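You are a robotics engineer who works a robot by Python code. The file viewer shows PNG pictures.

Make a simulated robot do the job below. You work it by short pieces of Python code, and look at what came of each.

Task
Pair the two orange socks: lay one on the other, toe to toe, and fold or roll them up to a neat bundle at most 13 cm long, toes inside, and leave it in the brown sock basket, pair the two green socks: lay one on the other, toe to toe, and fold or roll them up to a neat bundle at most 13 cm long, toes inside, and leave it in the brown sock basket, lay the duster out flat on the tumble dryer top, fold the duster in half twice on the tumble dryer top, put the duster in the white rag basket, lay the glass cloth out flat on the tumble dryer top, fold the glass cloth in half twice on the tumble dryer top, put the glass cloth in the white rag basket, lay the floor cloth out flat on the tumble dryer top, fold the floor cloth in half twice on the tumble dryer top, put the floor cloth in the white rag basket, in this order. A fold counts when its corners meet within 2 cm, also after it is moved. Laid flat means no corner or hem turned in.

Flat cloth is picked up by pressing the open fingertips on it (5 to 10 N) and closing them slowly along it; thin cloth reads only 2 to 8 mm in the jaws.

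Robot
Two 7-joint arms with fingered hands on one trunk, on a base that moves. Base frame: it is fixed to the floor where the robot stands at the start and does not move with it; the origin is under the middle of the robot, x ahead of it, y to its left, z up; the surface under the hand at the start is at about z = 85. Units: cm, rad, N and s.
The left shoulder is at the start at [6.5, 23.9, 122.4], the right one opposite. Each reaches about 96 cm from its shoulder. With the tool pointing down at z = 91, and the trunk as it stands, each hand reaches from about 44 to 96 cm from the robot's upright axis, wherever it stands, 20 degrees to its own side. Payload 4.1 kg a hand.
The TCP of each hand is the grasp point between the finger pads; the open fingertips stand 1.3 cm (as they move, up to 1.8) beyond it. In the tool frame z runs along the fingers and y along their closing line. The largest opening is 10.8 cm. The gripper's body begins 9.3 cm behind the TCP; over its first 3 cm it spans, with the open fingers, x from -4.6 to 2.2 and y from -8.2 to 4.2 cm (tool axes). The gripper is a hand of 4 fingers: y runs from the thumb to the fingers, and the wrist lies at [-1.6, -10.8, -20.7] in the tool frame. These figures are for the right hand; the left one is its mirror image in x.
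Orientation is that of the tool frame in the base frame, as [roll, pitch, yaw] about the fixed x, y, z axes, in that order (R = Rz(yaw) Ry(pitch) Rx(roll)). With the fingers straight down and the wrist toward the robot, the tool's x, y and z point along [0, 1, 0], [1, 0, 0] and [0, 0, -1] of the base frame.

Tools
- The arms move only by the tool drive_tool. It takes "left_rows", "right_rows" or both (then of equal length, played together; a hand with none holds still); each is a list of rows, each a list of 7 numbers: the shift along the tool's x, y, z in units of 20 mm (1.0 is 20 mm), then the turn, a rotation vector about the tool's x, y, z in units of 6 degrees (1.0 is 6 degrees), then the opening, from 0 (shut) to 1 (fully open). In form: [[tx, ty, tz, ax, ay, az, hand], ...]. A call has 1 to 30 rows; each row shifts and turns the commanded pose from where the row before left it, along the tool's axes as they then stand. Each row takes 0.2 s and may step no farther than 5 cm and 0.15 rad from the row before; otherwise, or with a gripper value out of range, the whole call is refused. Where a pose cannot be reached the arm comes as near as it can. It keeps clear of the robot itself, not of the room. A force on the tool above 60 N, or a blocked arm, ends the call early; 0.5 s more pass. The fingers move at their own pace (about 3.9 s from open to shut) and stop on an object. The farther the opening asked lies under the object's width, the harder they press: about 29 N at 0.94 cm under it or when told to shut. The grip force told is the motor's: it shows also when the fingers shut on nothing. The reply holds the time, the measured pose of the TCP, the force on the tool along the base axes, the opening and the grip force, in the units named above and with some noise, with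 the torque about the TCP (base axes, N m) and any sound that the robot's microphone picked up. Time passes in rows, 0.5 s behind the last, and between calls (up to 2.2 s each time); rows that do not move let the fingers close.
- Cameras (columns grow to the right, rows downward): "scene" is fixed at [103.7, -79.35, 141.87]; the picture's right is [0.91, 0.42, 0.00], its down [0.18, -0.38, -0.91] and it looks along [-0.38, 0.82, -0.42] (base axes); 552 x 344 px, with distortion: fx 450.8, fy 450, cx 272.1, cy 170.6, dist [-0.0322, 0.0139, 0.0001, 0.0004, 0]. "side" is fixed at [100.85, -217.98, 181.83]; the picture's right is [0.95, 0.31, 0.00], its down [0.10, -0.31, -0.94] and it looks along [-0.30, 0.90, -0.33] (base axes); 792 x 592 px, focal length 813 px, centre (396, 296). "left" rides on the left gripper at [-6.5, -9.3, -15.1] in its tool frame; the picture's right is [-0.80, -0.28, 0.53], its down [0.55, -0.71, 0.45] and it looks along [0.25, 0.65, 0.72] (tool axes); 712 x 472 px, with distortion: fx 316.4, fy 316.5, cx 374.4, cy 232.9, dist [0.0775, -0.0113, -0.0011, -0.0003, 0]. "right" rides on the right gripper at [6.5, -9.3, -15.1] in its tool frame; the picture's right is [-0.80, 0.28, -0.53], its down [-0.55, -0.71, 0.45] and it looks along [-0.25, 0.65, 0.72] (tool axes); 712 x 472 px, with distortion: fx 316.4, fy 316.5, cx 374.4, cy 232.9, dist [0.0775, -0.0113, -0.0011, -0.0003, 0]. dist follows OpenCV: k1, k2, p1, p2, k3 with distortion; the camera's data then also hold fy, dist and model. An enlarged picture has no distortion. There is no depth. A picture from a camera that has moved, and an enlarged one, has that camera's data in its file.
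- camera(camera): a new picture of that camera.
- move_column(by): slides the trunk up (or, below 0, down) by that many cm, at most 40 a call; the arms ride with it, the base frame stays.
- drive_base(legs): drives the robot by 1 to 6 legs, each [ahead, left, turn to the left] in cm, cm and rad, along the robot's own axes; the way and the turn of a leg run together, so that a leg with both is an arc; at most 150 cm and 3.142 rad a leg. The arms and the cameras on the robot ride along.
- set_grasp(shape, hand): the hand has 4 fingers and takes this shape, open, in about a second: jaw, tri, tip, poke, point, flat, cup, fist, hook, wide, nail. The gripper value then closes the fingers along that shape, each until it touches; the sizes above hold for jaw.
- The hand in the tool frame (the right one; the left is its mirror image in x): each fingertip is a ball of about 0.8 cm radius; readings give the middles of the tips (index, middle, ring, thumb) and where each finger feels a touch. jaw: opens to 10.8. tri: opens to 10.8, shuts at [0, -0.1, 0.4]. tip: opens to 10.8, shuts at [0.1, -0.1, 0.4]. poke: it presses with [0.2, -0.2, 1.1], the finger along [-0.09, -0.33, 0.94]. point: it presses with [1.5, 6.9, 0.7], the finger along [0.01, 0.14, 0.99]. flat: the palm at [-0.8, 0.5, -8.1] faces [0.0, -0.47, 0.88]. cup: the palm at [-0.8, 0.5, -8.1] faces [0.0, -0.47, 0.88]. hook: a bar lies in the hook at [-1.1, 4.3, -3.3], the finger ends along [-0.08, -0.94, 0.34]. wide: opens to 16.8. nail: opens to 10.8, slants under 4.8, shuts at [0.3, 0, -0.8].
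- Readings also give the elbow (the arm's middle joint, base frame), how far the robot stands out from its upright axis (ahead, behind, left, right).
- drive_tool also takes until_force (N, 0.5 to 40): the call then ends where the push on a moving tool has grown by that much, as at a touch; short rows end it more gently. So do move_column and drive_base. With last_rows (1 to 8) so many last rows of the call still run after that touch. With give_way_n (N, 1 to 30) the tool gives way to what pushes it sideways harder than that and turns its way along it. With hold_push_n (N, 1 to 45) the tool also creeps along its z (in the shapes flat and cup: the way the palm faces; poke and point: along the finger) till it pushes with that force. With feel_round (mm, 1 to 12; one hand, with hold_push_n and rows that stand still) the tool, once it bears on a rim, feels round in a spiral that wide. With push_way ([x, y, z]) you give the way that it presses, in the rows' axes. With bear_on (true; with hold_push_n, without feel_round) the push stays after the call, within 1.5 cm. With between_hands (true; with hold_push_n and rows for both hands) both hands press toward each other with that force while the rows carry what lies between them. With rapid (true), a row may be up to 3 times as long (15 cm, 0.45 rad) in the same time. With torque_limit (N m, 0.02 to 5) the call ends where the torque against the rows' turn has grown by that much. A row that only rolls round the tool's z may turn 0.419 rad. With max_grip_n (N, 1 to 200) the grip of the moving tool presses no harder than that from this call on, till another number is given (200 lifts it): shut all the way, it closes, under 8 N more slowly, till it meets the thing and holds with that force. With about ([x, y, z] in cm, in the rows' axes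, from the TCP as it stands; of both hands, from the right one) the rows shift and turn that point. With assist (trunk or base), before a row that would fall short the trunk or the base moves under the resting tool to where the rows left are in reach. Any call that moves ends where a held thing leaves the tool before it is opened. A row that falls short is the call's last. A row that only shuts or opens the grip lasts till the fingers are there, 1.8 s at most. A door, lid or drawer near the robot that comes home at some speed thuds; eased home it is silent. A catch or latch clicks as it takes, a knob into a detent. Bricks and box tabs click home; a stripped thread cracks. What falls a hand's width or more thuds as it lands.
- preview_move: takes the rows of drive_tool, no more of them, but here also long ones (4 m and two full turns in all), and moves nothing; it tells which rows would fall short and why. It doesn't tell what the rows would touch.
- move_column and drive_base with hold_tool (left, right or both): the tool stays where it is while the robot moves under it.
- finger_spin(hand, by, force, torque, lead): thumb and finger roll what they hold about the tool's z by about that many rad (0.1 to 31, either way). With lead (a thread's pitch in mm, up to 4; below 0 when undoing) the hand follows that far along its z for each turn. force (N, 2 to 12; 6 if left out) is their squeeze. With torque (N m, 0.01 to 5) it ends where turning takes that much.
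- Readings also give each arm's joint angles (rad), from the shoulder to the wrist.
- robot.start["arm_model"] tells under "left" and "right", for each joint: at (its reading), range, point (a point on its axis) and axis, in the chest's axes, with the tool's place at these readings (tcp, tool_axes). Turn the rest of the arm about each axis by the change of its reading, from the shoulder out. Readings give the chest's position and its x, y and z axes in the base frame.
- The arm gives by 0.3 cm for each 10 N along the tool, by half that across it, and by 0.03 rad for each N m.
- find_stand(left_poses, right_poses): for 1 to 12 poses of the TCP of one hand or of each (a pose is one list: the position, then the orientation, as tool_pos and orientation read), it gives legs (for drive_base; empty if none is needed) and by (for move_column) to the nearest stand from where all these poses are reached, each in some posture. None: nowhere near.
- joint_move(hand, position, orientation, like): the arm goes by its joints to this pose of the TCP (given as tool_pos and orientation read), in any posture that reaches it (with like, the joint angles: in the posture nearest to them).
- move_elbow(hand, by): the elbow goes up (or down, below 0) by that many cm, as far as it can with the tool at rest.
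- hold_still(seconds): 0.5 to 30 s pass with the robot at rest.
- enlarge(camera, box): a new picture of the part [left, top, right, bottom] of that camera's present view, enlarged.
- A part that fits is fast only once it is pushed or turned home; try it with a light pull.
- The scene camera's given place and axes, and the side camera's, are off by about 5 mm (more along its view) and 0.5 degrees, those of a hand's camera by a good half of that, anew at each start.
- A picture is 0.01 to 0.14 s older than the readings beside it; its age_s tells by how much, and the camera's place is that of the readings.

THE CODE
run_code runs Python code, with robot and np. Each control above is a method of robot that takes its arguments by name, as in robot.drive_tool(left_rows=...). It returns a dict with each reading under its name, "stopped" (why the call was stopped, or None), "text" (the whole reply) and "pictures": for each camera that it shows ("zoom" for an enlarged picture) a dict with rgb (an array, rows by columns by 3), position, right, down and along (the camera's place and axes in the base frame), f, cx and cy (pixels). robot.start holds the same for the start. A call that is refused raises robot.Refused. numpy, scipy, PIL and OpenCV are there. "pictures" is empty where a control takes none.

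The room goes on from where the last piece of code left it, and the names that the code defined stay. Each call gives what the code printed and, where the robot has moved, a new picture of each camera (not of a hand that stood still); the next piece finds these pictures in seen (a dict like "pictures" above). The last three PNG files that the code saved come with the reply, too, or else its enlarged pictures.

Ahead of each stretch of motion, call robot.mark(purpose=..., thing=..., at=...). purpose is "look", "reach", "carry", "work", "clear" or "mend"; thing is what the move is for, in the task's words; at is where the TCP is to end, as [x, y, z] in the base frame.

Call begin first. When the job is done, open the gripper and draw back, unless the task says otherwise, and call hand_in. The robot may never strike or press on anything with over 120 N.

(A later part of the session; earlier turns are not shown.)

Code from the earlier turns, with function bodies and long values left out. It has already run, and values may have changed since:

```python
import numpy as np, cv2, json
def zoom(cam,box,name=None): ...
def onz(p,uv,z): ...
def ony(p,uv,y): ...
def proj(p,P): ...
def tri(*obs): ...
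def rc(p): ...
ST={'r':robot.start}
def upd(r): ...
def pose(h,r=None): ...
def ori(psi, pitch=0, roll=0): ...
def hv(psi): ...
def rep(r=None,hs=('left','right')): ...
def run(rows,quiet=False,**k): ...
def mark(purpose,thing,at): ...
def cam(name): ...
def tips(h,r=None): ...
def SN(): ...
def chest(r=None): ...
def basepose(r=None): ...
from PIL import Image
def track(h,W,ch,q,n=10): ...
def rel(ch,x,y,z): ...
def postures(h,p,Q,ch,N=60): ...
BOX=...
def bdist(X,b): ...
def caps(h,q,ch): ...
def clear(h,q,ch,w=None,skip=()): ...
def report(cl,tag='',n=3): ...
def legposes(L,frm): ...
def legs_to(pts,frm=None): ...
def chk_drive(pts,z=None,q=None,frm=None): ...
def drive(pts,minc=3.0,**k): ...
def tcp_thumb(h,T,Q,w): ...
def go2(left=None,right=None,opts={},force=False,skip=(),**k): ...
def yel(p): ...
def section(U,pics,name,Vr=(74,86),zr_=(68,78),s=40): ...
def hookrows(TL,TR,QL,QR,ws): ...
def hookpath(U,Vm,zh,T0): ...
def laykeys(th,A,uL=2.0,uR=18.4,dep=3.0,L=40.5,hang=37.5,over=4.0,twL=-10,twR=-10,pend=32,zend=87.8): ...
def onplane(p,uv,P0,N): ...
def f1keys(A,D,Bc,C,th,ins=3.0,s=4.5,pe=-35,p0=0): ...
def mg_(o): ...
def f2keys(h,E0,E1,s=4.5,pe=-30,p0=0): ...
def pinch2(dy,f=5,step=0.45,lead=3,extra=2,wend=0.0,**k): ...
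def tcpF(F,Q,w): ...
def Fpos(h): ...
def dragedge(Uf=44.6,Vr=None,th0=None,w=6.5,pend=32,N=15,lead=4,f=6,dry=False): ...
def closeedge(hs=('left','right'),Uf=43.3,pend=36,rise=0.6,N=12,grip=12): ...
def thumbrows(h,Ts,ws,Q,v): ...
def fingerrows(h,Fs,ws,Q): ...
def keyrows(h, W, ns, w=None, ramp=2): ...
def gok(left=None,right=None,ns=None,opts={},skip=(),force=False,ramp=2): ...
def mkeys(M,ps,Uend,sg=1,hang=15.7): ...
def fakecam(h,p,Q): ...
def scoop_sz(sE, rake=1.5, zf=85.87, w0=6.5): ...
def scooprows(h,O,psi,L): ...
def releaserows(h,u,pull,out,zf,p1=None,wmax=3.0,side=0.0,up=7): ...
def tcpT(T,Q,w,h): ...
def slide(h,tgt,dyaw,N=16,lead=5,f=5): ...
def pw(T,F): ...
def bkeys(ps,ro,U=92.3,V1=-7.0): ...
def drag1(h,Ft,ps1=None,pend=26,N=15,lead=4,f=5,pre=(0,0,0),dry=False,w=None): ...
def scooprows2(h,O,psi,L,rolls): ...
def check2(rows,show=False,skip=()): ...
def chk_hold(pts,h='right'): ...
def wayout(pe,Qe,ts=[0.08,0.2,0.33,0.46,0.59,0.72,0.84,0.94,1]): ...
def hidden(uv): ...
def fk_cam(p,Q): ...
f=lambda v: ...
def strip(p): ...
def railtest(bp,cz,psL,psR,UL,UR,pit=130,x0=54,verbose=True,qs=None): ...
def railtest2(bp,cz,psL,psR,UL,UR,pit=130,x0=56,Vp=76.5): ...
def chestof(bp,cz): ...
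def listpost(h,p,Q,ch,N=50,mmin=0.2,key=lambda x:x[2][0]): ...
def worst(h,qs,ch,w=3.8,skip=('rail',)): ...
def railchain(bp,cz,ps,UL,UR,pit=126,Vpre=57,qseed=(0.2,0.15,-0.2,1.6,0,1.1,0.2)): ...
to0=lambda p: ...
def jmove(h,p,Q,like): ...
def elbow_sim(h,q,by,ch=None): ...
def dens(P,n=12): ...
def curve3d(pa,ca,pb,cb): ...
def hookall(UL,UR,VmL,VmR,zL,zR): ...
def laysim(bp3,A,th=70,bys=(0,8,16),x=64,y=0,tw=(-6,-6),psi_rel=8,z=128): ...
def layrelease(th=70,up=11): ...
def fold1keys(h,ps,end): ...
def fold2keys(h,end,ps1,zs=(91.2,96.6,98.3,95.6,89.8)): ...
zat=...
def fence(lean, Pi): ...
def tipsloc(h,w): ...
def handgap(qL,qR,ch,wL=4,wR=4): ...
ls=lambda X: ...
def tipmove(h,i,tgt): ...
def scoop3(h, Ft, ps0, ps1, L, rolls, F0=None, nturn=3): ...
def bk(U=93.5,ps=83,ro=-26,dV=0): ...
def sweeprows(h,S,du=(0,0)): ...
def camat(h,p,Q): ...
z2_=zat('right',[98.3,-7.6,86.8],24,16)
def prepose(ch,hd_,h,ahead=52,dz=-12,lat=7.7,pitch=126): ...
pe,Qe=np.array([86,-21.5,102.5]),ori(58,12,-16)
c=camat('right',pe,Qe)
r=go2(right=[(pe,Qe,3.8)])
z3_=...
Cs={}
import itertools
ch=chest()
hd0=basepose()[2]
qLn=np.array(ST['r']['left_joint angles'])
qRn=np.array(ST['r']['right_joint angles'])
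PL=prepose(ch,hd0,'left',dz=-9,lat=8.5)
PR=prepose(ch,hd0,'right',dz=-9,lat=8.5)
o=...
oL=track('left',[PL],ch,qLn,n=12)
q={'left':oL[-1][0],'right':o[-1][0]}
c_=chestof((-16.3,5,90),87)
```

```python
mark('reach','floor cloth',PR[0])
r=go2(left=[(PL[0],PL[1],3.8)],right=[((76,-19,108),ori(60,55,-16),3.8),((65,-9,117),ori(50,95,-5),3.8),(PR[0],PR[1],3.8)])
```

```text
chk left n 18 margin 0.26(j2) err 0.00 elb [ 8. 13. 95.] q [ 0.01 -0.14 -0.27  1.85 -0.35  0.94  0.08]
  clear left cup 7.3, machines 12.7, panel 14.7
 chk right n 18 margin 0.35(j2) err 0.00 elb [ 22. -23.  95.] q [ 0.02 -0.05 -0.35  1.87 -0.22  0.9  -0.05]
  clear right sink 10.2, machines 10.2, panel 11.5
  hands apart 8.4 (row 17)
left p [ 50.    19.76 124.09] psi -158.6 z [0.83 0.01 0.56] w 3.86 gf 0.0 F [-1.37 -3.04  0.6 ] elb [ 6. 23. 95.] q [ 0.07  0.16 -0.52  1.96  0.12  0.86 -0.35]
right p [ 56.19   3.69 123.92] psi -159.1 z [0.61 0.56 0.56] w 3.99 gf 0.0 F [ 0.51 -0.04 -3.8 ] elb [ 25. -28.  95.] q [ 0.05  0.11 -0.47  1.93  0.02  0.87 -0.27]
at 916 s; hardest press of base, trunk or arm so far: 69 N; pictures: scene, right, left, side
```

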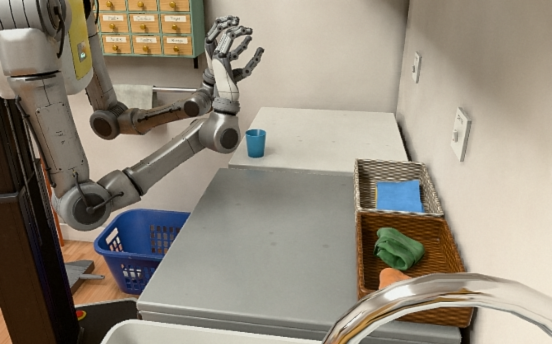

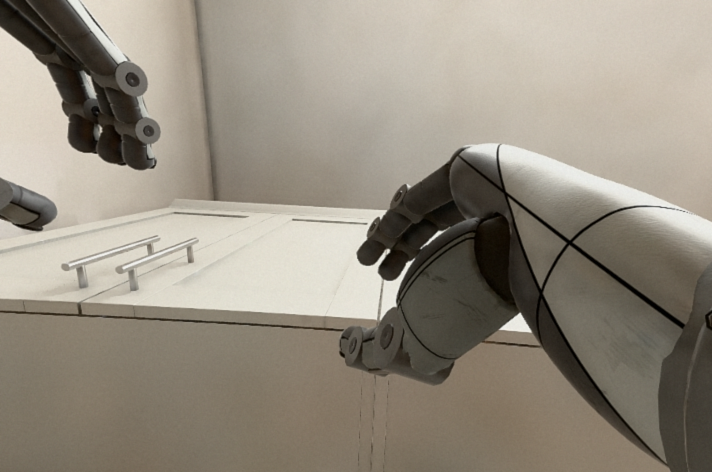

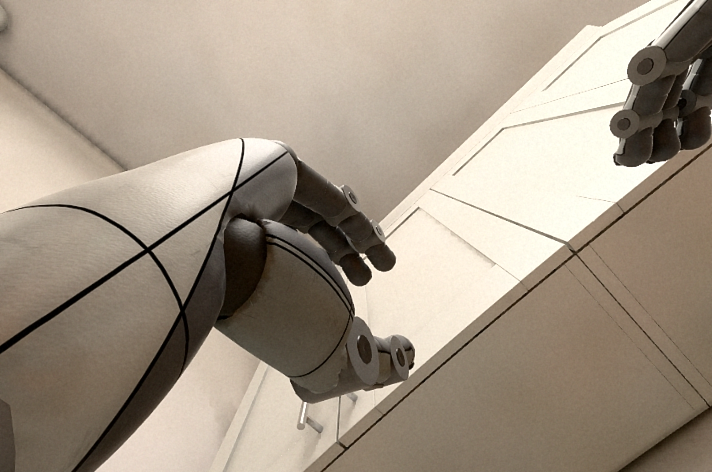

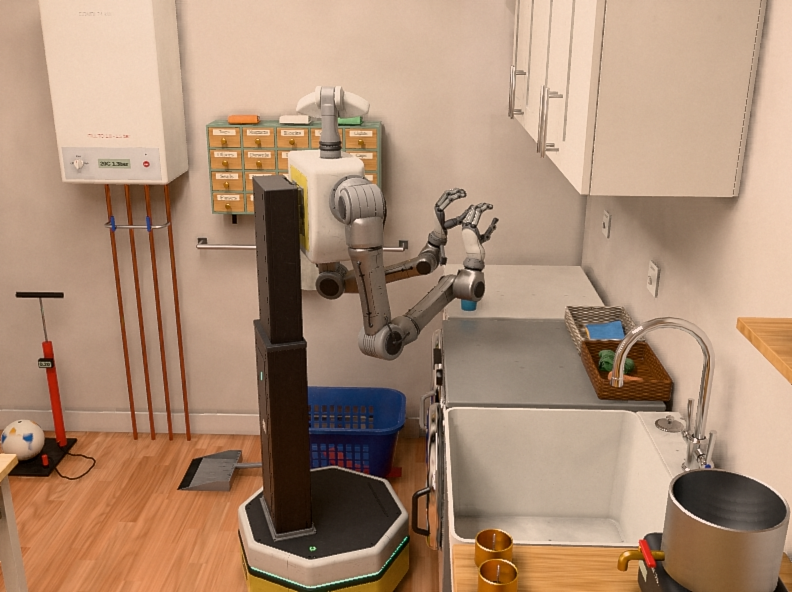

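```python
mark('reach','floor cloth',(-16.3,57,78))
ok=drive([(-11,-4,50),(-16.3,4.5,90)],minc=4)
print(chest()[0]); 
for h in ('left','right'): print(pose(h)[0])
if ok:
    c_=chest(); good=True
    for dz in (0,-12,-24,-36,-46):
        cc=(c_[0]+[0,0,dz],c_[1]); w=[worst(h,[np.array(ST['r'][h+'_joint angles'])],cc,skip=()) for h in ('left','right')]; print(dz,w); good&=min(w[0][0][1],w[1][0][1])>4
    if good:
        r=upd(robot.move_column(by=-40)); print(r['stopped'])
        if not r['stopped']:
            r=upd(robot.move_column(by=-6)); print(r['stopped'],chest()[0]); rep(r)
```

```text
clear left cup 8.3, cabinet 9.2, machines 13.1
  clear right cabinet 9.3, machines 9.9, panel 10.0
  base U max 3.8 V max 4.5
base [-16.4   3.7  92.2] 3.9 s None
[-16.29   3.96 133.07]
[-26.71  55.58 124.16]
[ -9.46  56.05 123.92]
0 [[('cabinet', 10.6), ('boiler', 21.8)], [('cabinet', 10.2), ('brackets', 22.1)]]
-12 [[('cabinet', 10.6), ('brackets', 18.9)], [('cabinet', 10.2), ('brackets', 18.4)]]
-24 [[('cabinet', 11.9), ('brackets', 18.1)], [('cabinet', 11.6), ('brackets', 17.7)]]
-36 [[('cabinet', 18.5), ('rail', 20.8)], [('hwash', 16.2), ('cabinet', 18.2)]]
-46 [[('laundry', 18.4), ('rail', 24.3)], [('hwash', 16.1), ('laundry', 17.7)]]
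None
None [-16.33   3.9   87.05]
left p [-26.7   55.57  78.17] psi -88.1 z [0.27 0.78 0.56] w 3.86 gf 0.2 F [ 0.99 -2.77  0.8 ] elb [-45.  15.  49.] q [ 0.07  0.16 -0.52  1.95  0.12  0.87 -0.35]
right p [-9.47 56.03 77.99] psi -88.6 z [-0.32  0.76  0.56] w 3.99 gf 0.1 F [ 0.26  1.69 -3.4 ] elb [10. 16. 49.] q [ 0.05  0.11 -0.47  1.93  0.02  0.87 -0.27]
at 927 s; hardest press of base, trunk or arm so far: 69 N; pictures: scene, right, left, side
```

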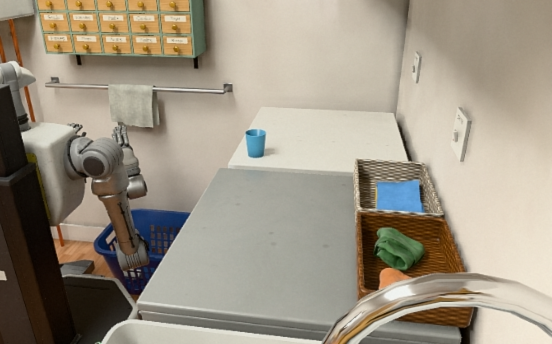

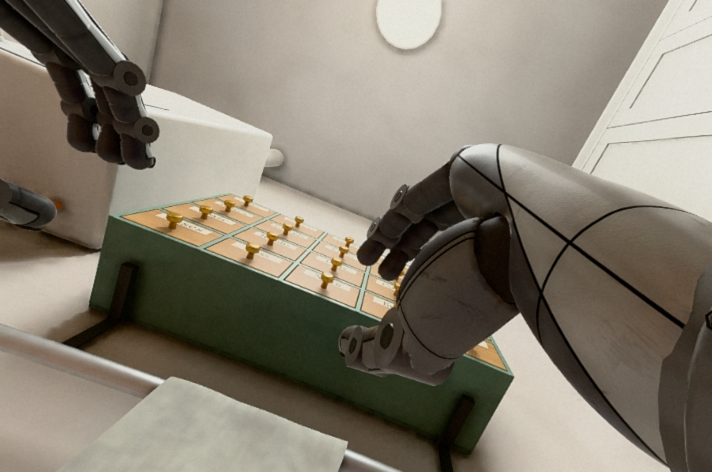

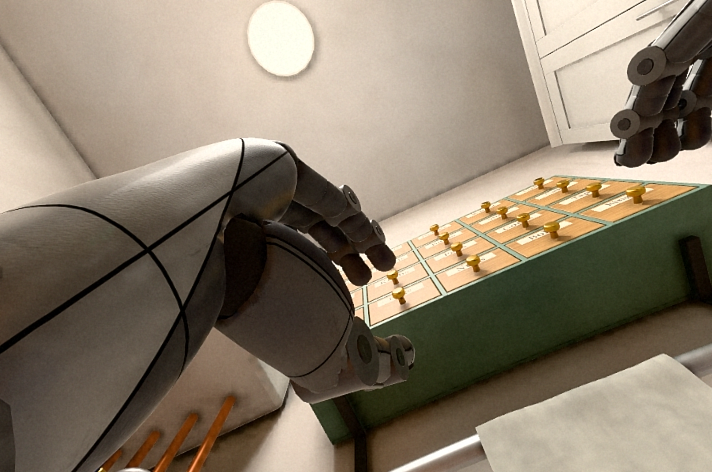

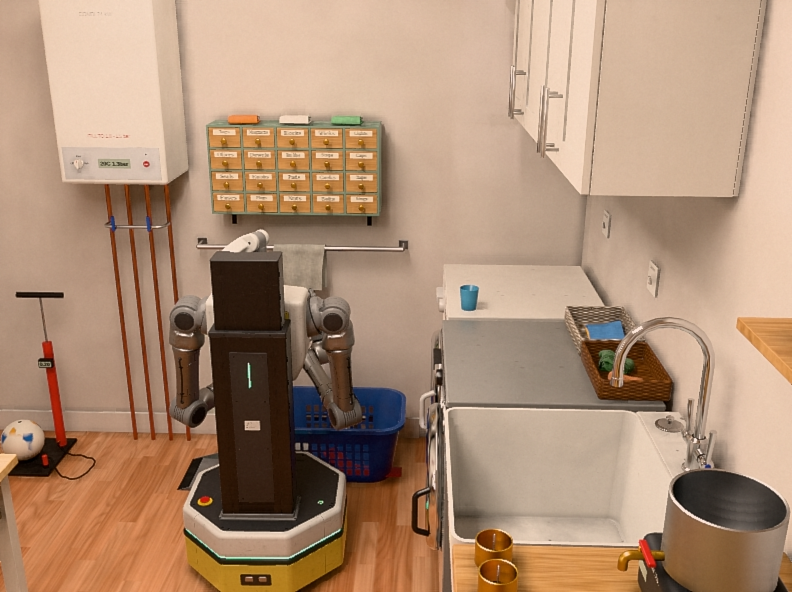

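```python
gs=zat('scene',[-16,80,82],39,26); gd=zat('side',[-16,80,82],40,30); g_r0=cam('right'); g_l0=cam('left')
Image.fromarray(gs['rgb']).resize((1104,736),Image.LANCZOS).save('a.png')
QL=ori(90,126,-17); QR=ori(90,126,17)
mark('reach','floor cloth',(-8.8,70,67.5))
r=go2(left=[((-23.9,70,67.8),QL,3.8)],right=[((-8.6,70,67.3),QR,3.8)])
if r:
    g_r=cam('right'); g_l=cam('left'); print(tips('left')[3],tips('right')[3])
```

```text
chk left n 8 margin 0.50(j2) err 0.00 elb [-42.  29.  53.] q [ 0.43  0.1  -0.54  1.17  0.25  1.31 -0.32]
  clear left laundry 7.9, wallL 18.7, rail 20.2
 chk right n 8 margin 0.50(j2) err 0.00 elb [ 9. 28. 52.] q [ 0.37  0.1  -0.43  1.22  0.17  1.3  -0.28]
  clear right laundry 7.5, hwash 15.9, wallL 18.7
  hands apart 6.8 (row 7)
left p [-23.92  70.02  67.82] psi -90.2 z [0.29 0.77 0.56] w 3.86 gf 0.1 F [ 2.46 -2.35  0.8 ] elb [-45.  30.  54.] q [ 0.46  0.18 -0.68  1.22  0.4   1.32 -0.42]
right p [-8.58 70.02 67.23] psi -90.0 z [-0.3   0.77  0.56] w 3.99 gf 0.1 F [-2.05  1.2  -3.2 ] elb [11. 29. 53.] q [ 0.39  0.19 -0.56  1.25  0.32  1.32 -0.38]
[-24.04  71.95  65.75] [-8.44 72.   65.21]
at 929 s; hardest press of base, trunk or arm so far: 69 N; pictures: scene, right, left, side, a.png
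```

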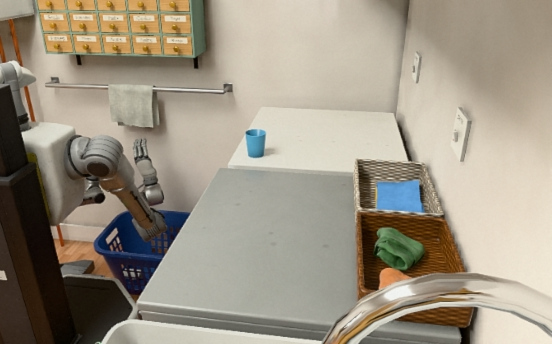

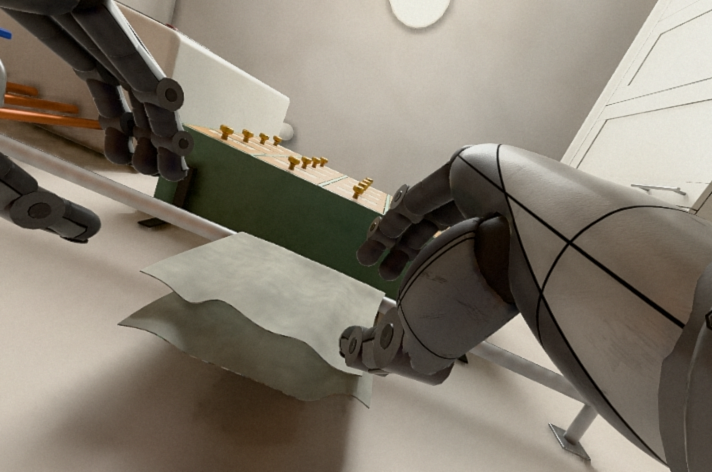

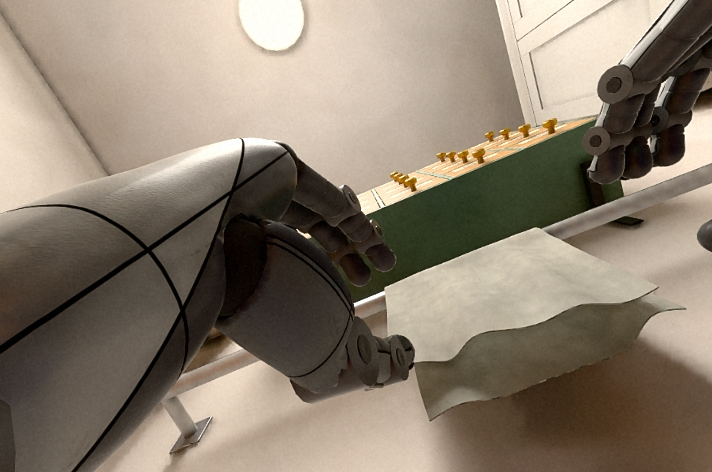

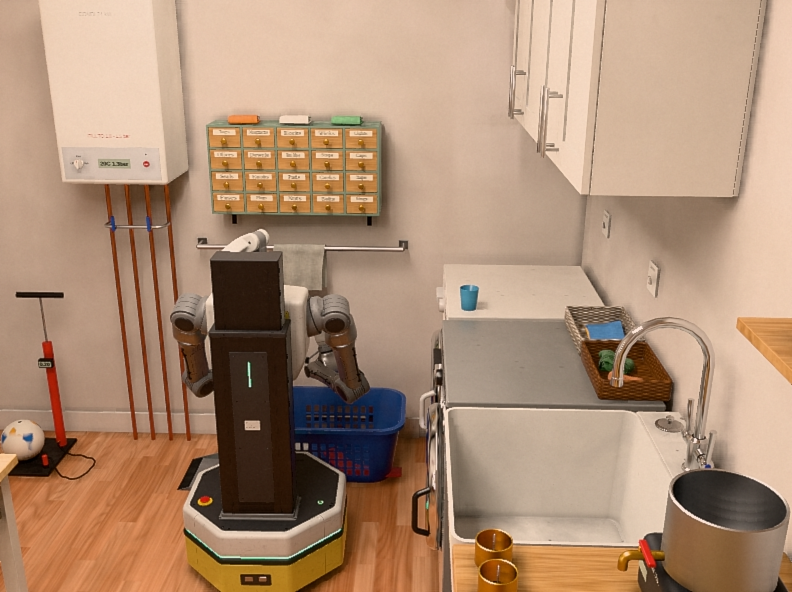

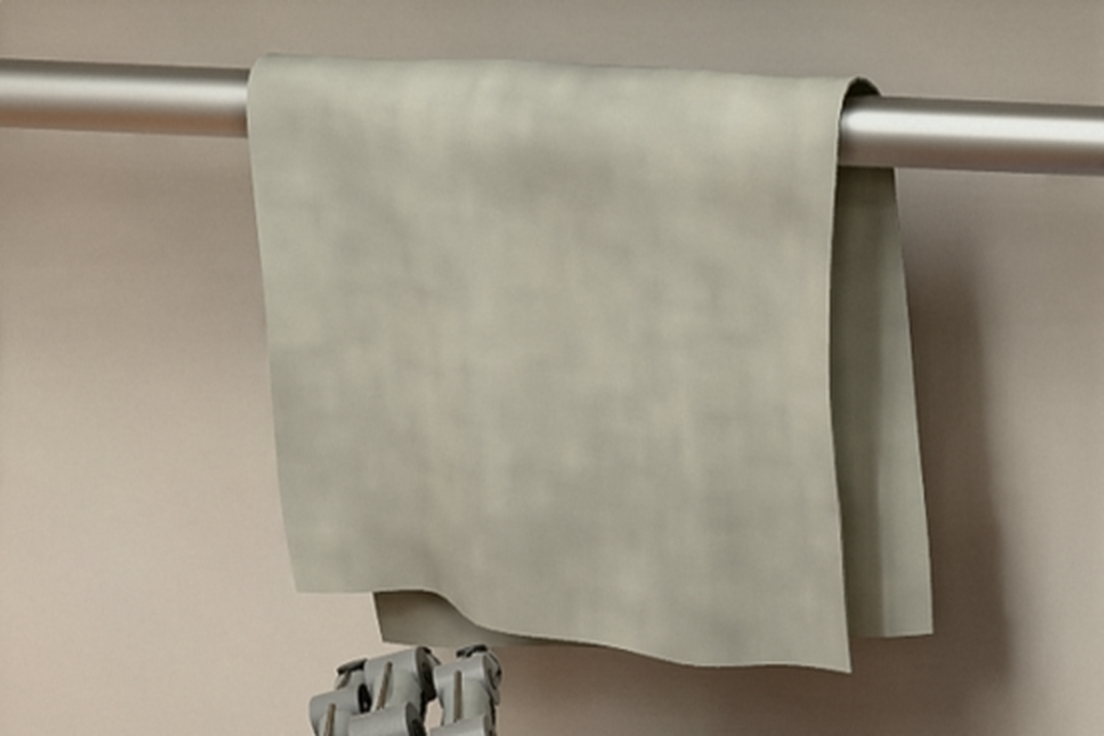

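```python
hr=rc(zoom('right',[105,230,393,422])); hl=rc(zoom('left',[400,235,700,435])); hs=zat('scene',[-16,81,75],33,21)
Image.fromarray(hr['rgb']).resize((1424,950),Image.LANCZOS).save('a.png'); Image.fromarray(hl['rgb']).resize((1424,950),Image.LANCZOS).save('b.png'); Image.fromarray(hs['rgb']).resize((1104,702),Image.LANCZOS).save('c.png')
print(hr['rgb'].shape,hl['rgb'].shape,hs['rgb'].shape,gs['rgb'].shape)
```

```text
(475, 712, 3) (475, 712, 3) (347, 552, 3) (347, 552, 3)
at 929 s; hardest press of base, trunk or arm so far: 69 N; pictures: a.png, b.png, c.png
```

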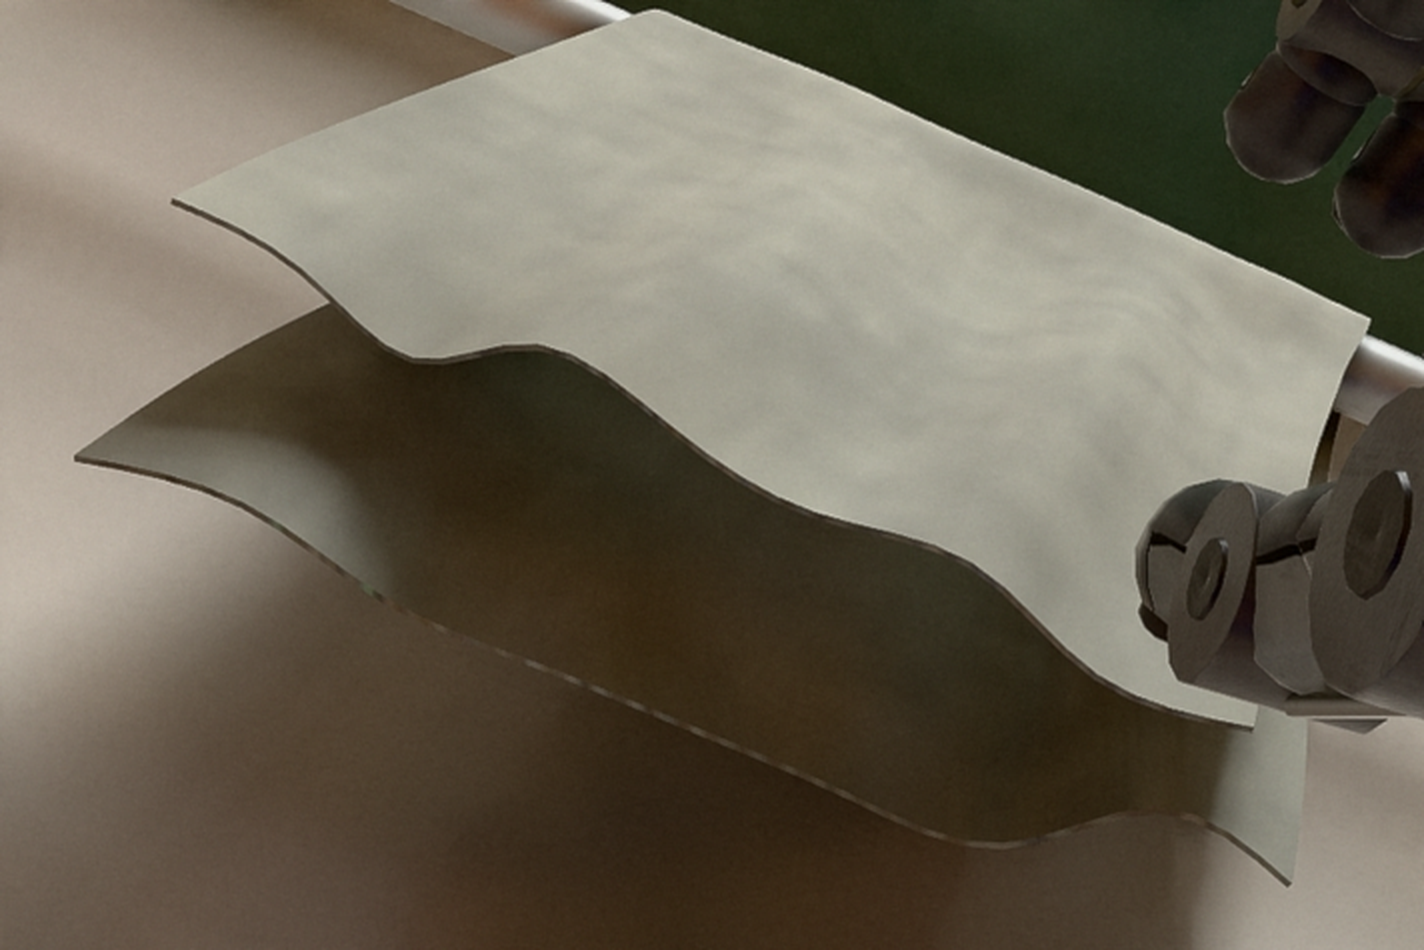

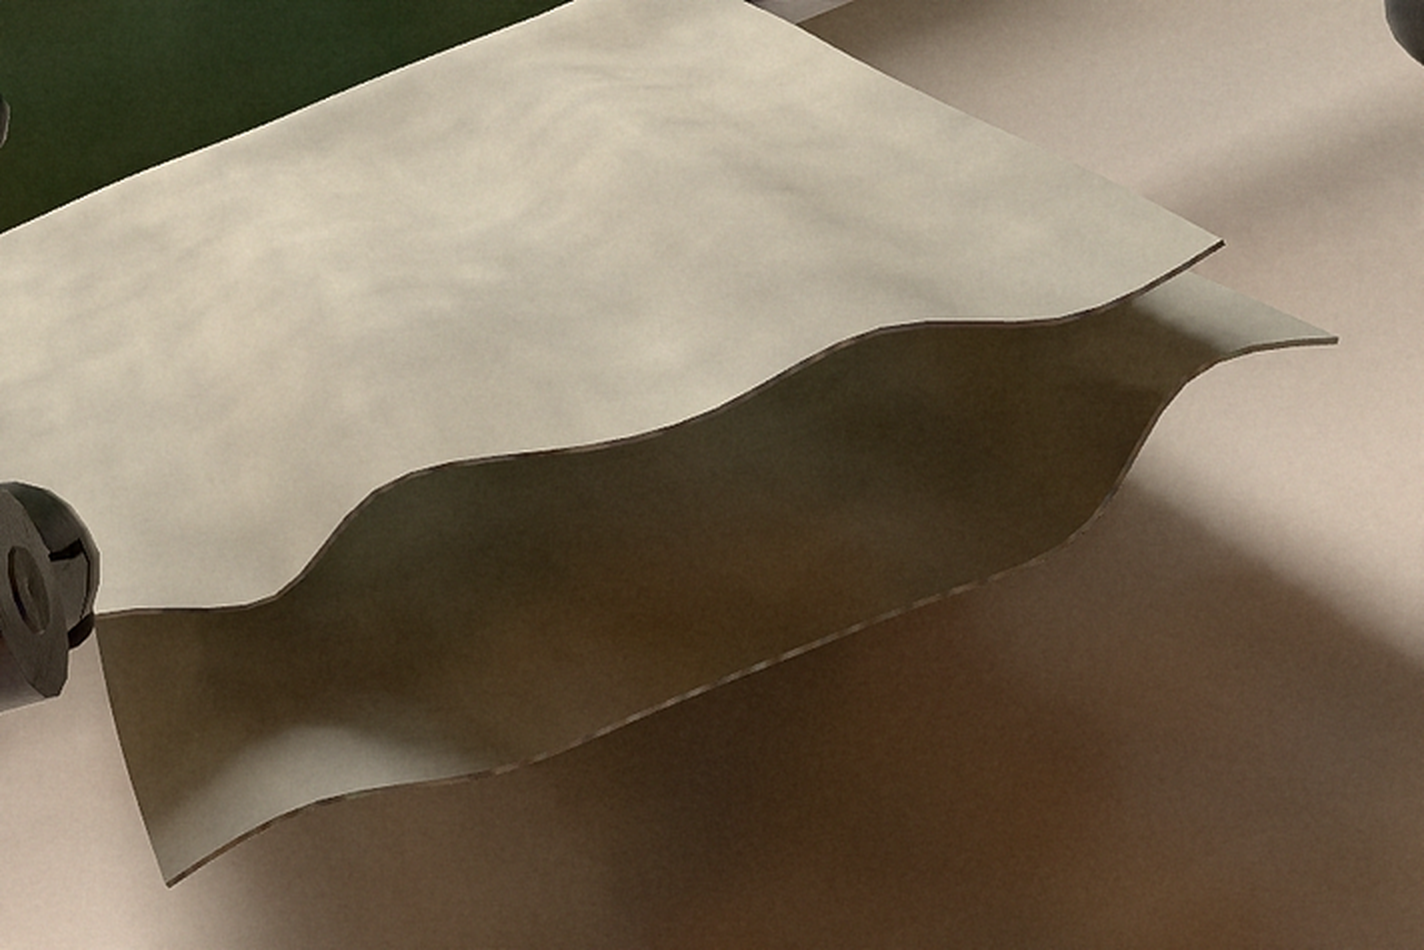

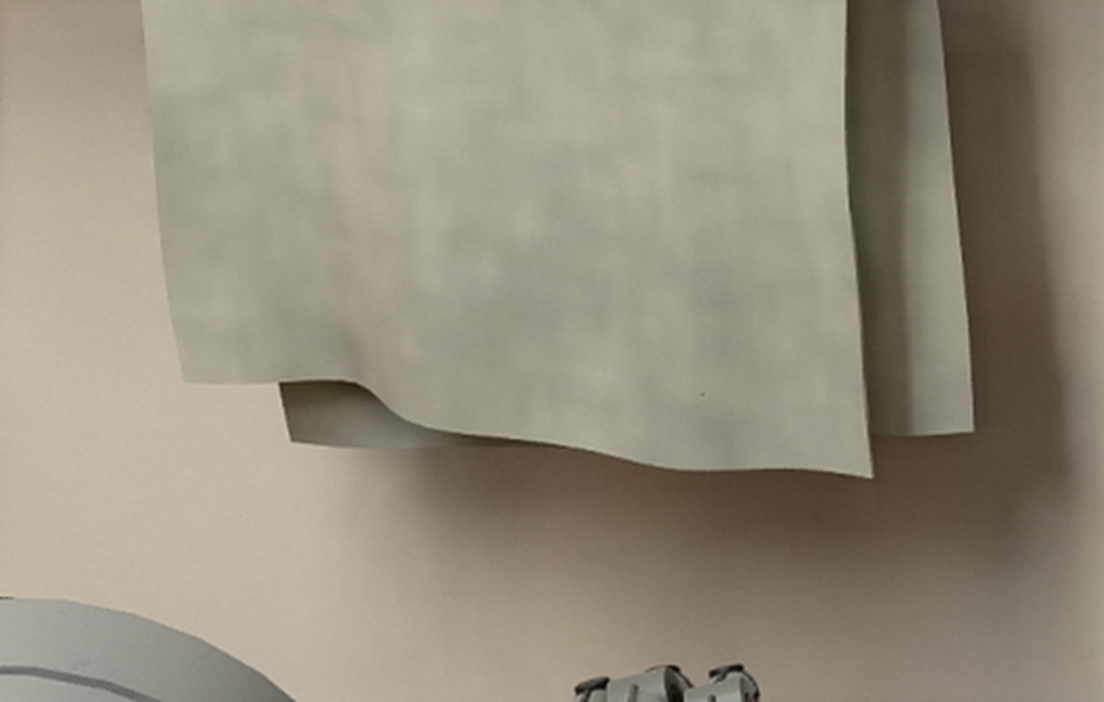

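```python
H=lambda uv:(uv[0]/2,uv[1]/2); S_=lambda uv:(uv[0]/2,uv[1]*347/702)
ob={'FL':((173,202),None,(185,381)),'FR':((1252,729),(1223,243),(873,478)),'BL':((76,459),(168,886),(292,441)),'BR':((1290,884),(1337,341),(974,431))}
G={}
for k,(a,b,c) in ob.items():
    print(k,'r+s',tri((hr,H(a)),(hs,S_(c))))
    if b: print('   r+l',tri((hr,H(a)),(hl,H(b))),' l+s',tri((hl,H(b)),(hs,S_(c))))
    G[k]=tri((hr,H(a)),(hs,S_(c)))[0]
def hem(p,pts,A,Bb):
    out=[]
    for uv in pts:
        z=(A[2]+Bb[2])/2
        for i in range(4):
            X=onz(p,H(uv),z); z=A[2]+(Bb[2]-A[2])*(X[0]-A[0])/(Bb[0]-A[0])
        out.append(X.round(1).tolist())
    return out
print('front r',hem(hr,[(173,202),(290,265),(350,322),(415,361),(540,347),(700,450),(815,515),(940,550),(1020,605),(1120,690),(1252,729)],G['FL'],G['FR']))
print('back r',hem(hr,[(76,459),(200,487),(300,542),(400,610),(600,690),(800,775),(990,846),(1130,815),(1210,822),(1290,884)],G['BL'],G['BR']))
print('front l',hem(hl,[(97,615),(270,600),(385,485),(660,430),(890,327),(1070,317),(1223,243)],G['FL'],G['FR']))
print('back l',hem(hl,[(168,886),(320,802),(520,767),(1060,545),(1200,370),(1337,341)],G['BL'],G['BR']))
print('rail top',ony(gs,(265*552/1104,53*347/736),81.5),ony(gs,(860*552/1104,77*347/736),81.5))
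```

```text
FL r+s (array([-26.16,  78.89,  74.44]), [0.04, 0.04])
FR r+s (array([-6.05, 79.08, 72.69]), [0.05, 0.05])
   r+l (array([-6.47, 77.99, 70.66]), [0.35, 0.35])  l+s (array([-5.75, 79.39, 72.24]), [0.51, 0.51])
BL r+s (array([-24.86,  81.91,  71.72]), [0.03, 0.03])
   r+l (array([-24.42,  81.46,  70.69]), [0.37, 0.37])  l+s (array([-24.84,  82.53,  71.45]), [0.31, 0.31])
BR r+s (array([-4.21, 81.95, 73.18]), [0.07, 0.07])
   r+l (array([-4.82, 80.63, 71.06]), [0.39, 0.39])  l+s (array([-3.92, 82.31, 72.69]), [0.51, 0.51])
front r [[-26.2, 78.9, 74.4], [-23.9, 79.0, 74.2], [-22.6, 79.5, 74.1], [-21.3, 79.6, 74.0], [-19.3, 78.4, 73.9], [-16.2, 78.8, 73.6], [-14.0, 79.0, 73.4], [-11.9, 78.6, 73.2], [-10.3, 78.8, 73.1], [-8.3, 79.5, 72.9], [-6.1, 79.1, 72.7]]
back r [[-24.9, 81.9, 71.7], [-23.0, 81.6, 71.8], [-21.3, 82.0, 72.0], [-19.5, 82.6, 72.1], [-16.1, 82.8, 72.3], [-12.6, 83.0, 72.6], [-9.2, 83.1, 72.8], [-7.3, 81.7, 73.0], [-6.0, 81.3, 73.1], [-4.3, 81.9, 73.2]]
front l [[-24.1, 79.7, 74.3], [-21.2, 80.5, 74.0], [-18.6, 79.1, 73.8], [-14.1, 79.9, 73.4], [-10.1, 79.4, 73.0], [-7.4, 80.4, 72.8], [-4.8, 80.0, 72.6]]
back l [[-24.6, 83.0, 71.7], [-21.8, 82.8, 71.9], [-18.5, 83.9, 72.2], [-8.4, 84.6, 72.9], [-5.2, 82.6, 73.1], [-2.7, 83.2, 73.3]]
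rail top [-25.84  81.5   91.74] [-4.48 81.5  91.82]
at 929 s; hardest press of base, trunk or arm so far: 69 N; pictures: none, as the robot has not moved
```

```python
rows=hookall(-23.8,-8.5,80.55,81.0,74.2,72.9)
ok=check2(rows,skip=('rail',)); t=robot.preview_move(**rows)['text']; print(t[:100],{k:np.abs(np.array(v))[:,:6].max(0).round(2) for k,v in rows.items()})
mark('reach','floor cloth',(-8.5,79.3,76.5))
if ok and 'every row' in t:
    r=run(rows,max_grip_n=12); print(tips('left'),tips('right'))
    zs_=zat('scene',[-16,80,78],39,26); Image.fromarray(zs_['rgb']).resize((1104,694),Image.LANCZOS).save('a.png')
```

```text
chk left n 19 margin 0.56(j2) err 0.00 elb [-43.  37.  60.] q [ 0.69  0.18 -0.6   1.13  0.49  1.2  -0.37]
  clear left laundry 8.7, wallL 9.9, brackets 16.2
 chk right n 19 margin 0.58(j2) err 0.00 elb [10. 37. 58.] q [ 0.63  0.2  -0.49  1.14  0.41  1.2  -0.33]
  clear right laundry 8.0, wallL 9.6, hwash 14.7
  hands apart 6.5 (row 5)
every row is in reach
left fingertips at the last pose, as now bent (base frame): [[-42.9, 68.3, 79. {'left_rows': array([0.34, 0.44, 1.24, 0.01, 0.01, 0.03]), 'right_rows': array([0.36, 0.44, 1.22, 0.03, 0.05, 0.01])}
left p [-23.85  78.76  77.64] psi -90.0 z [0.29 0.77 0.57] w 0.0 gf 5.4 F [ 0.74 -4.05  1.4 ] elb [-43.  37.  59.] q [ 0.69  0.17 -0.59  1.11  0.47  1.2  -0.36]
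right p [-8.35 79.3  76.35] psi -89.8 z [-0.29  0.78  0.56] w 1.3 gf 12.4 F [-0.92  1.92 -2.9 ] elb [10. 37. 58.] q [ 0.62  0.19 -0.47  1.14  0.39  1.19 -0.32]
[[-22.74  78.7   78.06]
 [-24.55  79.17  78.36]
 [-26.54  79.35  78.08]
 [-23.71  79.75  77.  ]] [[-9.15 78.66 77.29]
 [-7.46 79.03 77.7 ]
 [-5.73 79.31 77.64]
 [-8.54 79.56 76.05]]
at 933 s; hardest press of base, trunk or arm so far: 69 N; pictures: scene, right, left, side, a.png
```

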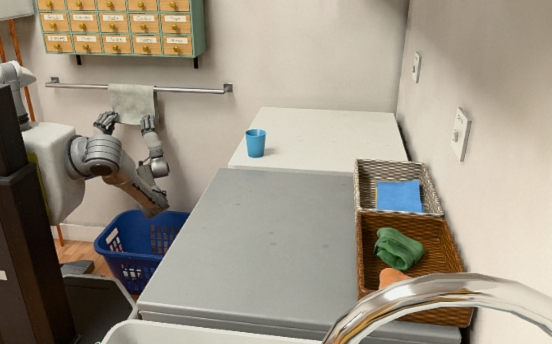

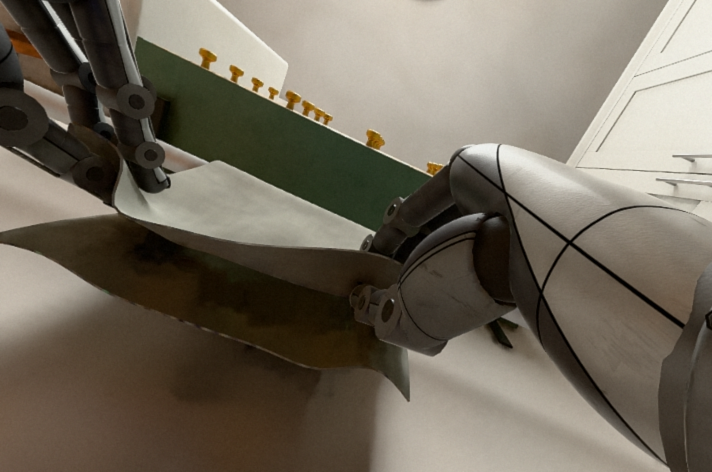

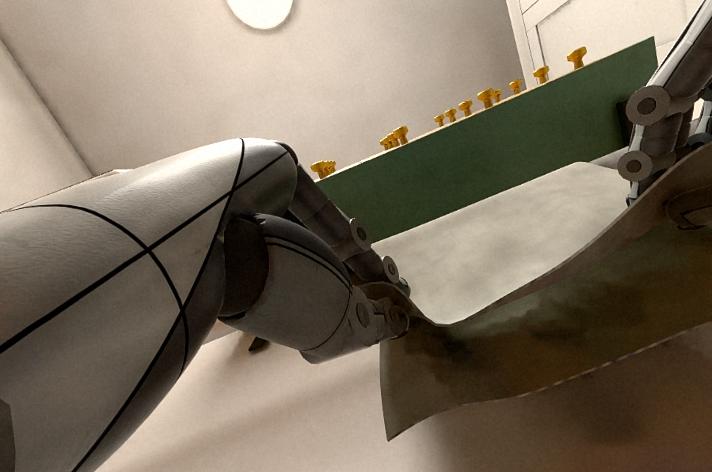

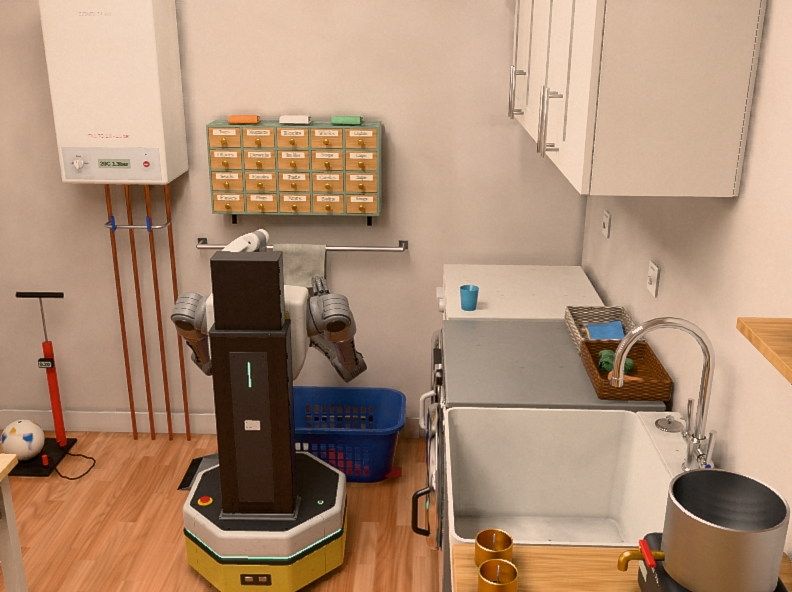

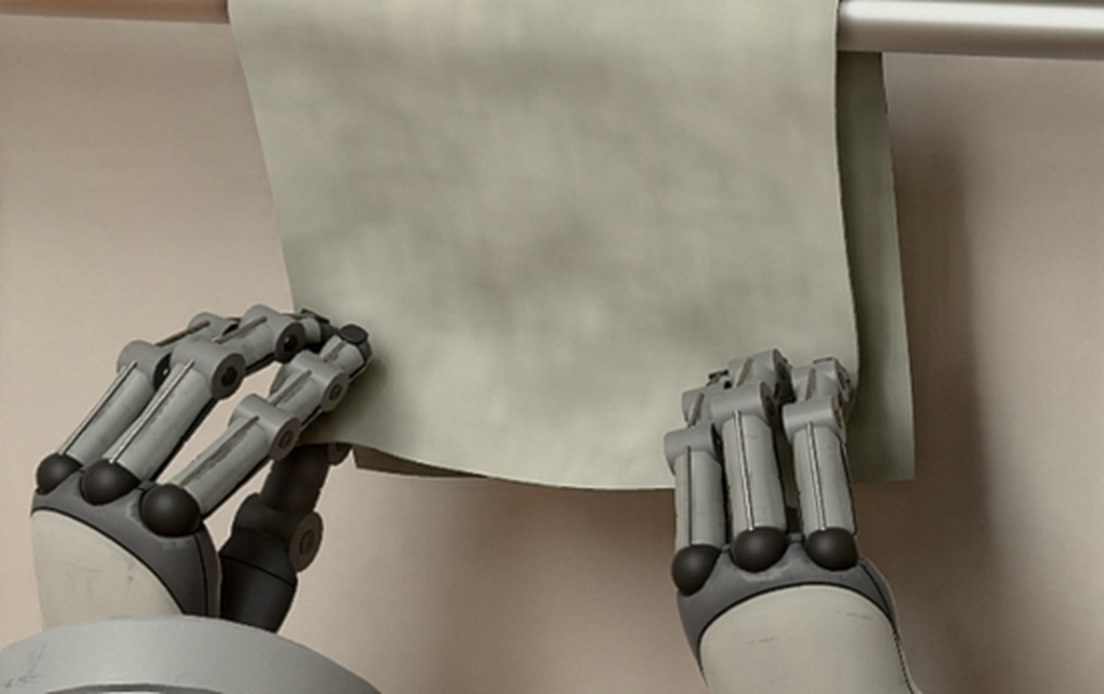

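```python
c=robot.camera(camera='right'); print({k:v for k,v in c.items() if 'width' in k or 'grasp' in k or 'touch' in k})
zr_=rc(zoom('right',[300,190,480,350])); zl_=rc(zoom('left',[310,230,470,360])); Image.fromarray(zr_['rgb']).save('a.png'); Image.fromarray(zl_['rgb']).save('b.png')
rb=BOX.pop('rail'); print(chk_drive([(-18,-22,88),(-24,-34,70)])); print(chk_drive([(-22,-36,72)])); BOX['rail']=rb
```

```text
{}
  clear left wallL 12.1, laundry 18.1, brackets 18.7
  clear right wallL 11.6, hwash 12.1, doors 15.3
  base U max -16.4 V max 2.4
11.571474768502522
  clear left wallL 12.7, laundry 18.1, brackets 18.8
  clear right hwash 12.0, wallL 12.4, doors 14.4
  base U max -16.3 V max 1.7
12.019209663061911
at 935 s; hardest press of base, trunk or arm so far: 69 N; pictures: a.png, b.png
```

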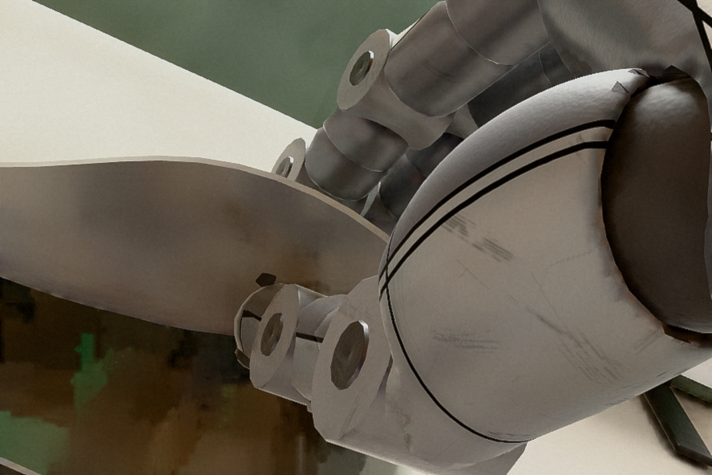

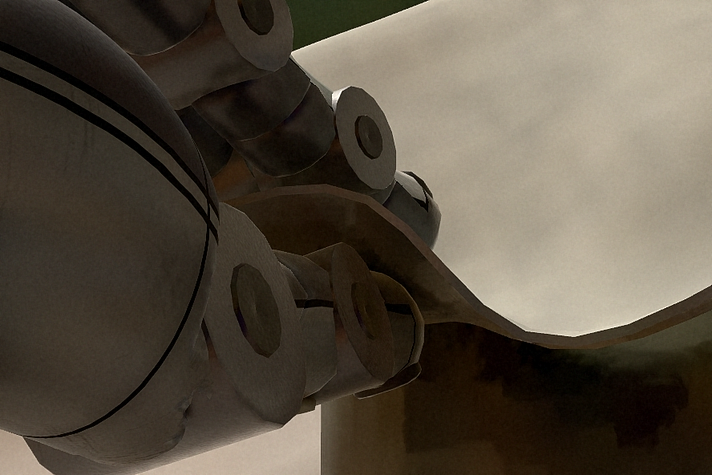

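```python
rb=BOX.pop('rail')
mark('carry','floor cloth',(12,32,76.5))
try: ok=drive([(-17.5,-25,90),(-24,-35,68)],minc=4)
finally: BOX['rail']=rb
rep()
```

```text
clear left wallL 12.2, laundry 18.1, brackets 18.8
  clear right hwash 10.2, wallL 11.7, doors 13.3
  base U max -16.4 V max 2.3
base [-23.9 -35.2  68.4] 5.2 s None
left p [-0.99 37.14 77.63] psi -113.4 z [0.58 0.59 0.57] w 0.0 gf 11.8 F [ 1.31 -2.75  0.3 ] elb [-35.   7.  59.] q [ 0.69  0.17 -0.58  1.12  0.47  1.2  -0.36]
right p [13.44 31.45 76.31] psi -113.2 z [0.05 0.83 0.56] w 0.5 gf 12.1 F [ 0.28  2.1  -4.6 ] elb [ 13. -14.  58.] q [ 0.62  0.19 -0.47  1.14  0.39  1.19 -0.32]
at 938 s; hardest press of base, trunk or arm so far: 69 N; pictures: scene, right, left, side
```

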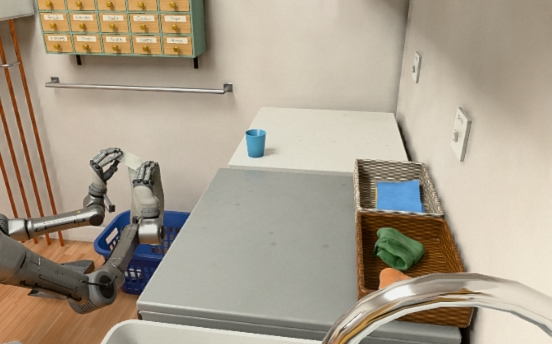

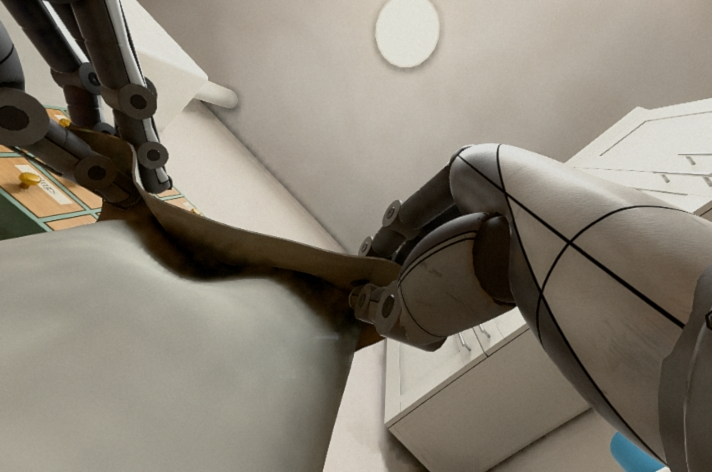

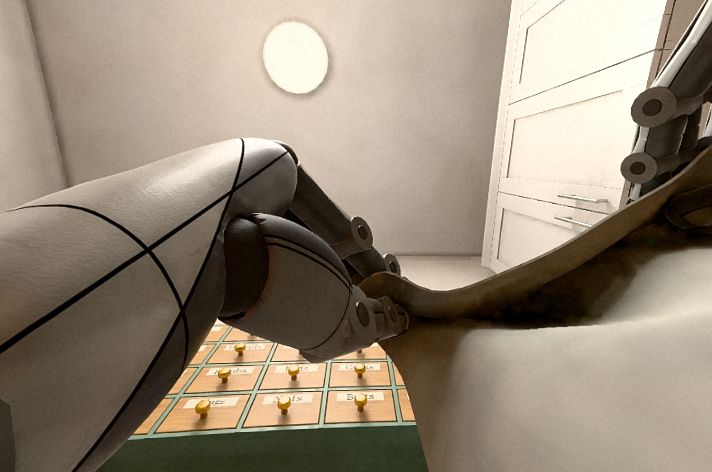

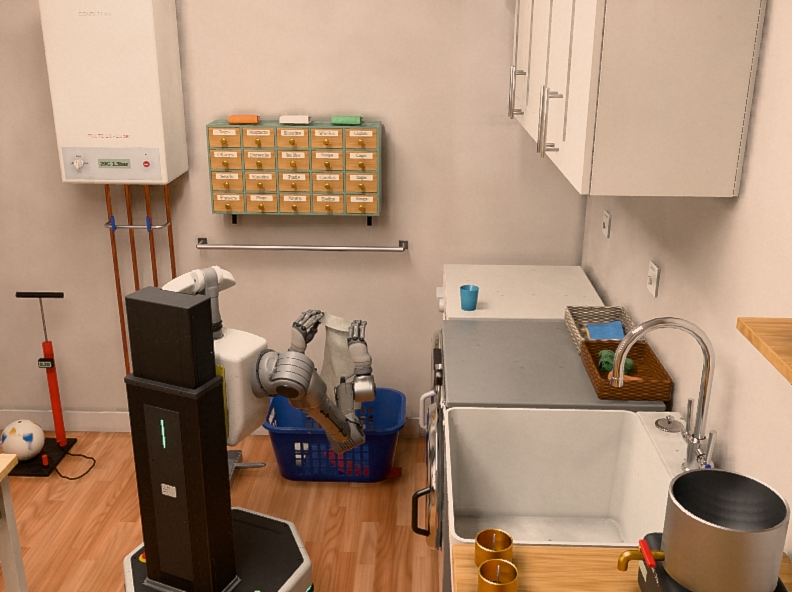

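```python
mark('carry','floor cloth',(13.4,31.5,116))
r=upd(robot.move_column(by=40)); print(r['stopped']); rep(r)
c2=chest(); hd=basepose()[2]; qL=np.array(r['left_joint angles']); qR=np.array(r['right_joint angles']); print(c2[0],hd)
def laysim(bp3,A,th=70,bys=(0,8,16),x=64,y=0,tw=(-6,-6),psi_rel=8,z=128,sep=15.5):
    c3=chestof(bp3,c2[0][2]); K=laykeys(th,A,uL=2.4,uR=2.4+sep,dep=3.5,L=39,hang=35.3,over=5,twL=tw[0],twR=tw[1],zend=88.2)
    n=hv(hd+psi_rel+6-90); m=rel(c2,x,y,z); W={}
    for h,s,rr,q in (('left',-sep/2,-17,qL),('right',sep/2,17,qR)):
        W[h]=(m+n*s,ori(hd+psi_rel,66,rr),0)
        o=track(h,[W[h][:2]],c2,q,n=12); print(h,'swing',np.round(mg_(o),2),o[-1][0],o[-1][1][3].round(0))
        for by in (bys if h=='right' else (0,)):
            q2=elbow_sim(h,o[-1][0],by,c2)[-1] if by else o[-1][0]
            o2=track(h,K[h],c3,q2,n=8); print('   by',by,'at base',worst(h,[q2],c3),'lay',np.round(mg_(o2),2),[x[1][3].round(0).tolist() for x in o2[7::16]],worst(h,[x[0] for x in o2],c3),o2[-1][0])
    return W
W=laysim((-4,-50,48),(46.7,-26.9),x=74,y=-8,psi_rel=14,z=127,bys=(0,))
print(W['left'][0],W['right'][0])
```

```text
None
left p [ -1.02  37.21 117.53] psi -113.4 z [0.58 0.59 0.57] w 0.0 gf 11.1 F [ 0.48 -2.73  1.2 ] elb [-35.   7.  99.] q [ 0.69  0.17 -0.58  1.12  0.46  1.2  -0.36]
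right p [ 13.45  31.48 116.25] psi -113.2 z [0.05 0.83 0.56] w 0.5 gf 12.3 F [ 0.8   1.02 -5.2 ] elb [ 13. -14.  98.] q [ 0.62  0.19 -0.47  1.15  0.39  1.19 -0.32]
[-23.69 -34.18 127.12] 68.39561276617869
left swing [4.58 0.   2.  ] [ 0.66 -0.23 -0.35  1.78 -0.88 -0.83  0.73] [-23.  -2.  99.]
   by 0 at base [('cupboard', 23.9), ('panel', 26.3)] lay [0. 0. 2.] [[17.0, -14.0, 112.0], [11.0, -25.0, 100.0], [2.0, -34.0, 94.0]] [('machines', 6.4), ('sink', 8.1)] [ 0.23 -0.4  -0.93  1.18 -1.21 -1.13  1.6 ]
right swing [0.   0.59 2.  ] [ 0.67  0.24 -0.02  1.93  0.53 -0.71  0.09] [ 17. -14. 100.]
   by 0 at base [('sink', 3.9), ('machines', 6.6)] lay [0.   0.66 4.  ] [[52.0, -41.0, 116.0], [50.0, -59.0, 104.0], [42.0, -78.0, 102.0]] [('sink', 3.9), ('machines', 6.4)] [ 0.    0.88 -0.18  1.85  1.32 -0.43 -0.22]
[  3.12  31.96 127.  ] [ 18.61  31.53 127.  ]
at 944 s; hardest press of base, trunk or arm so far: 69 N; pictures: scene, right, left, side
```

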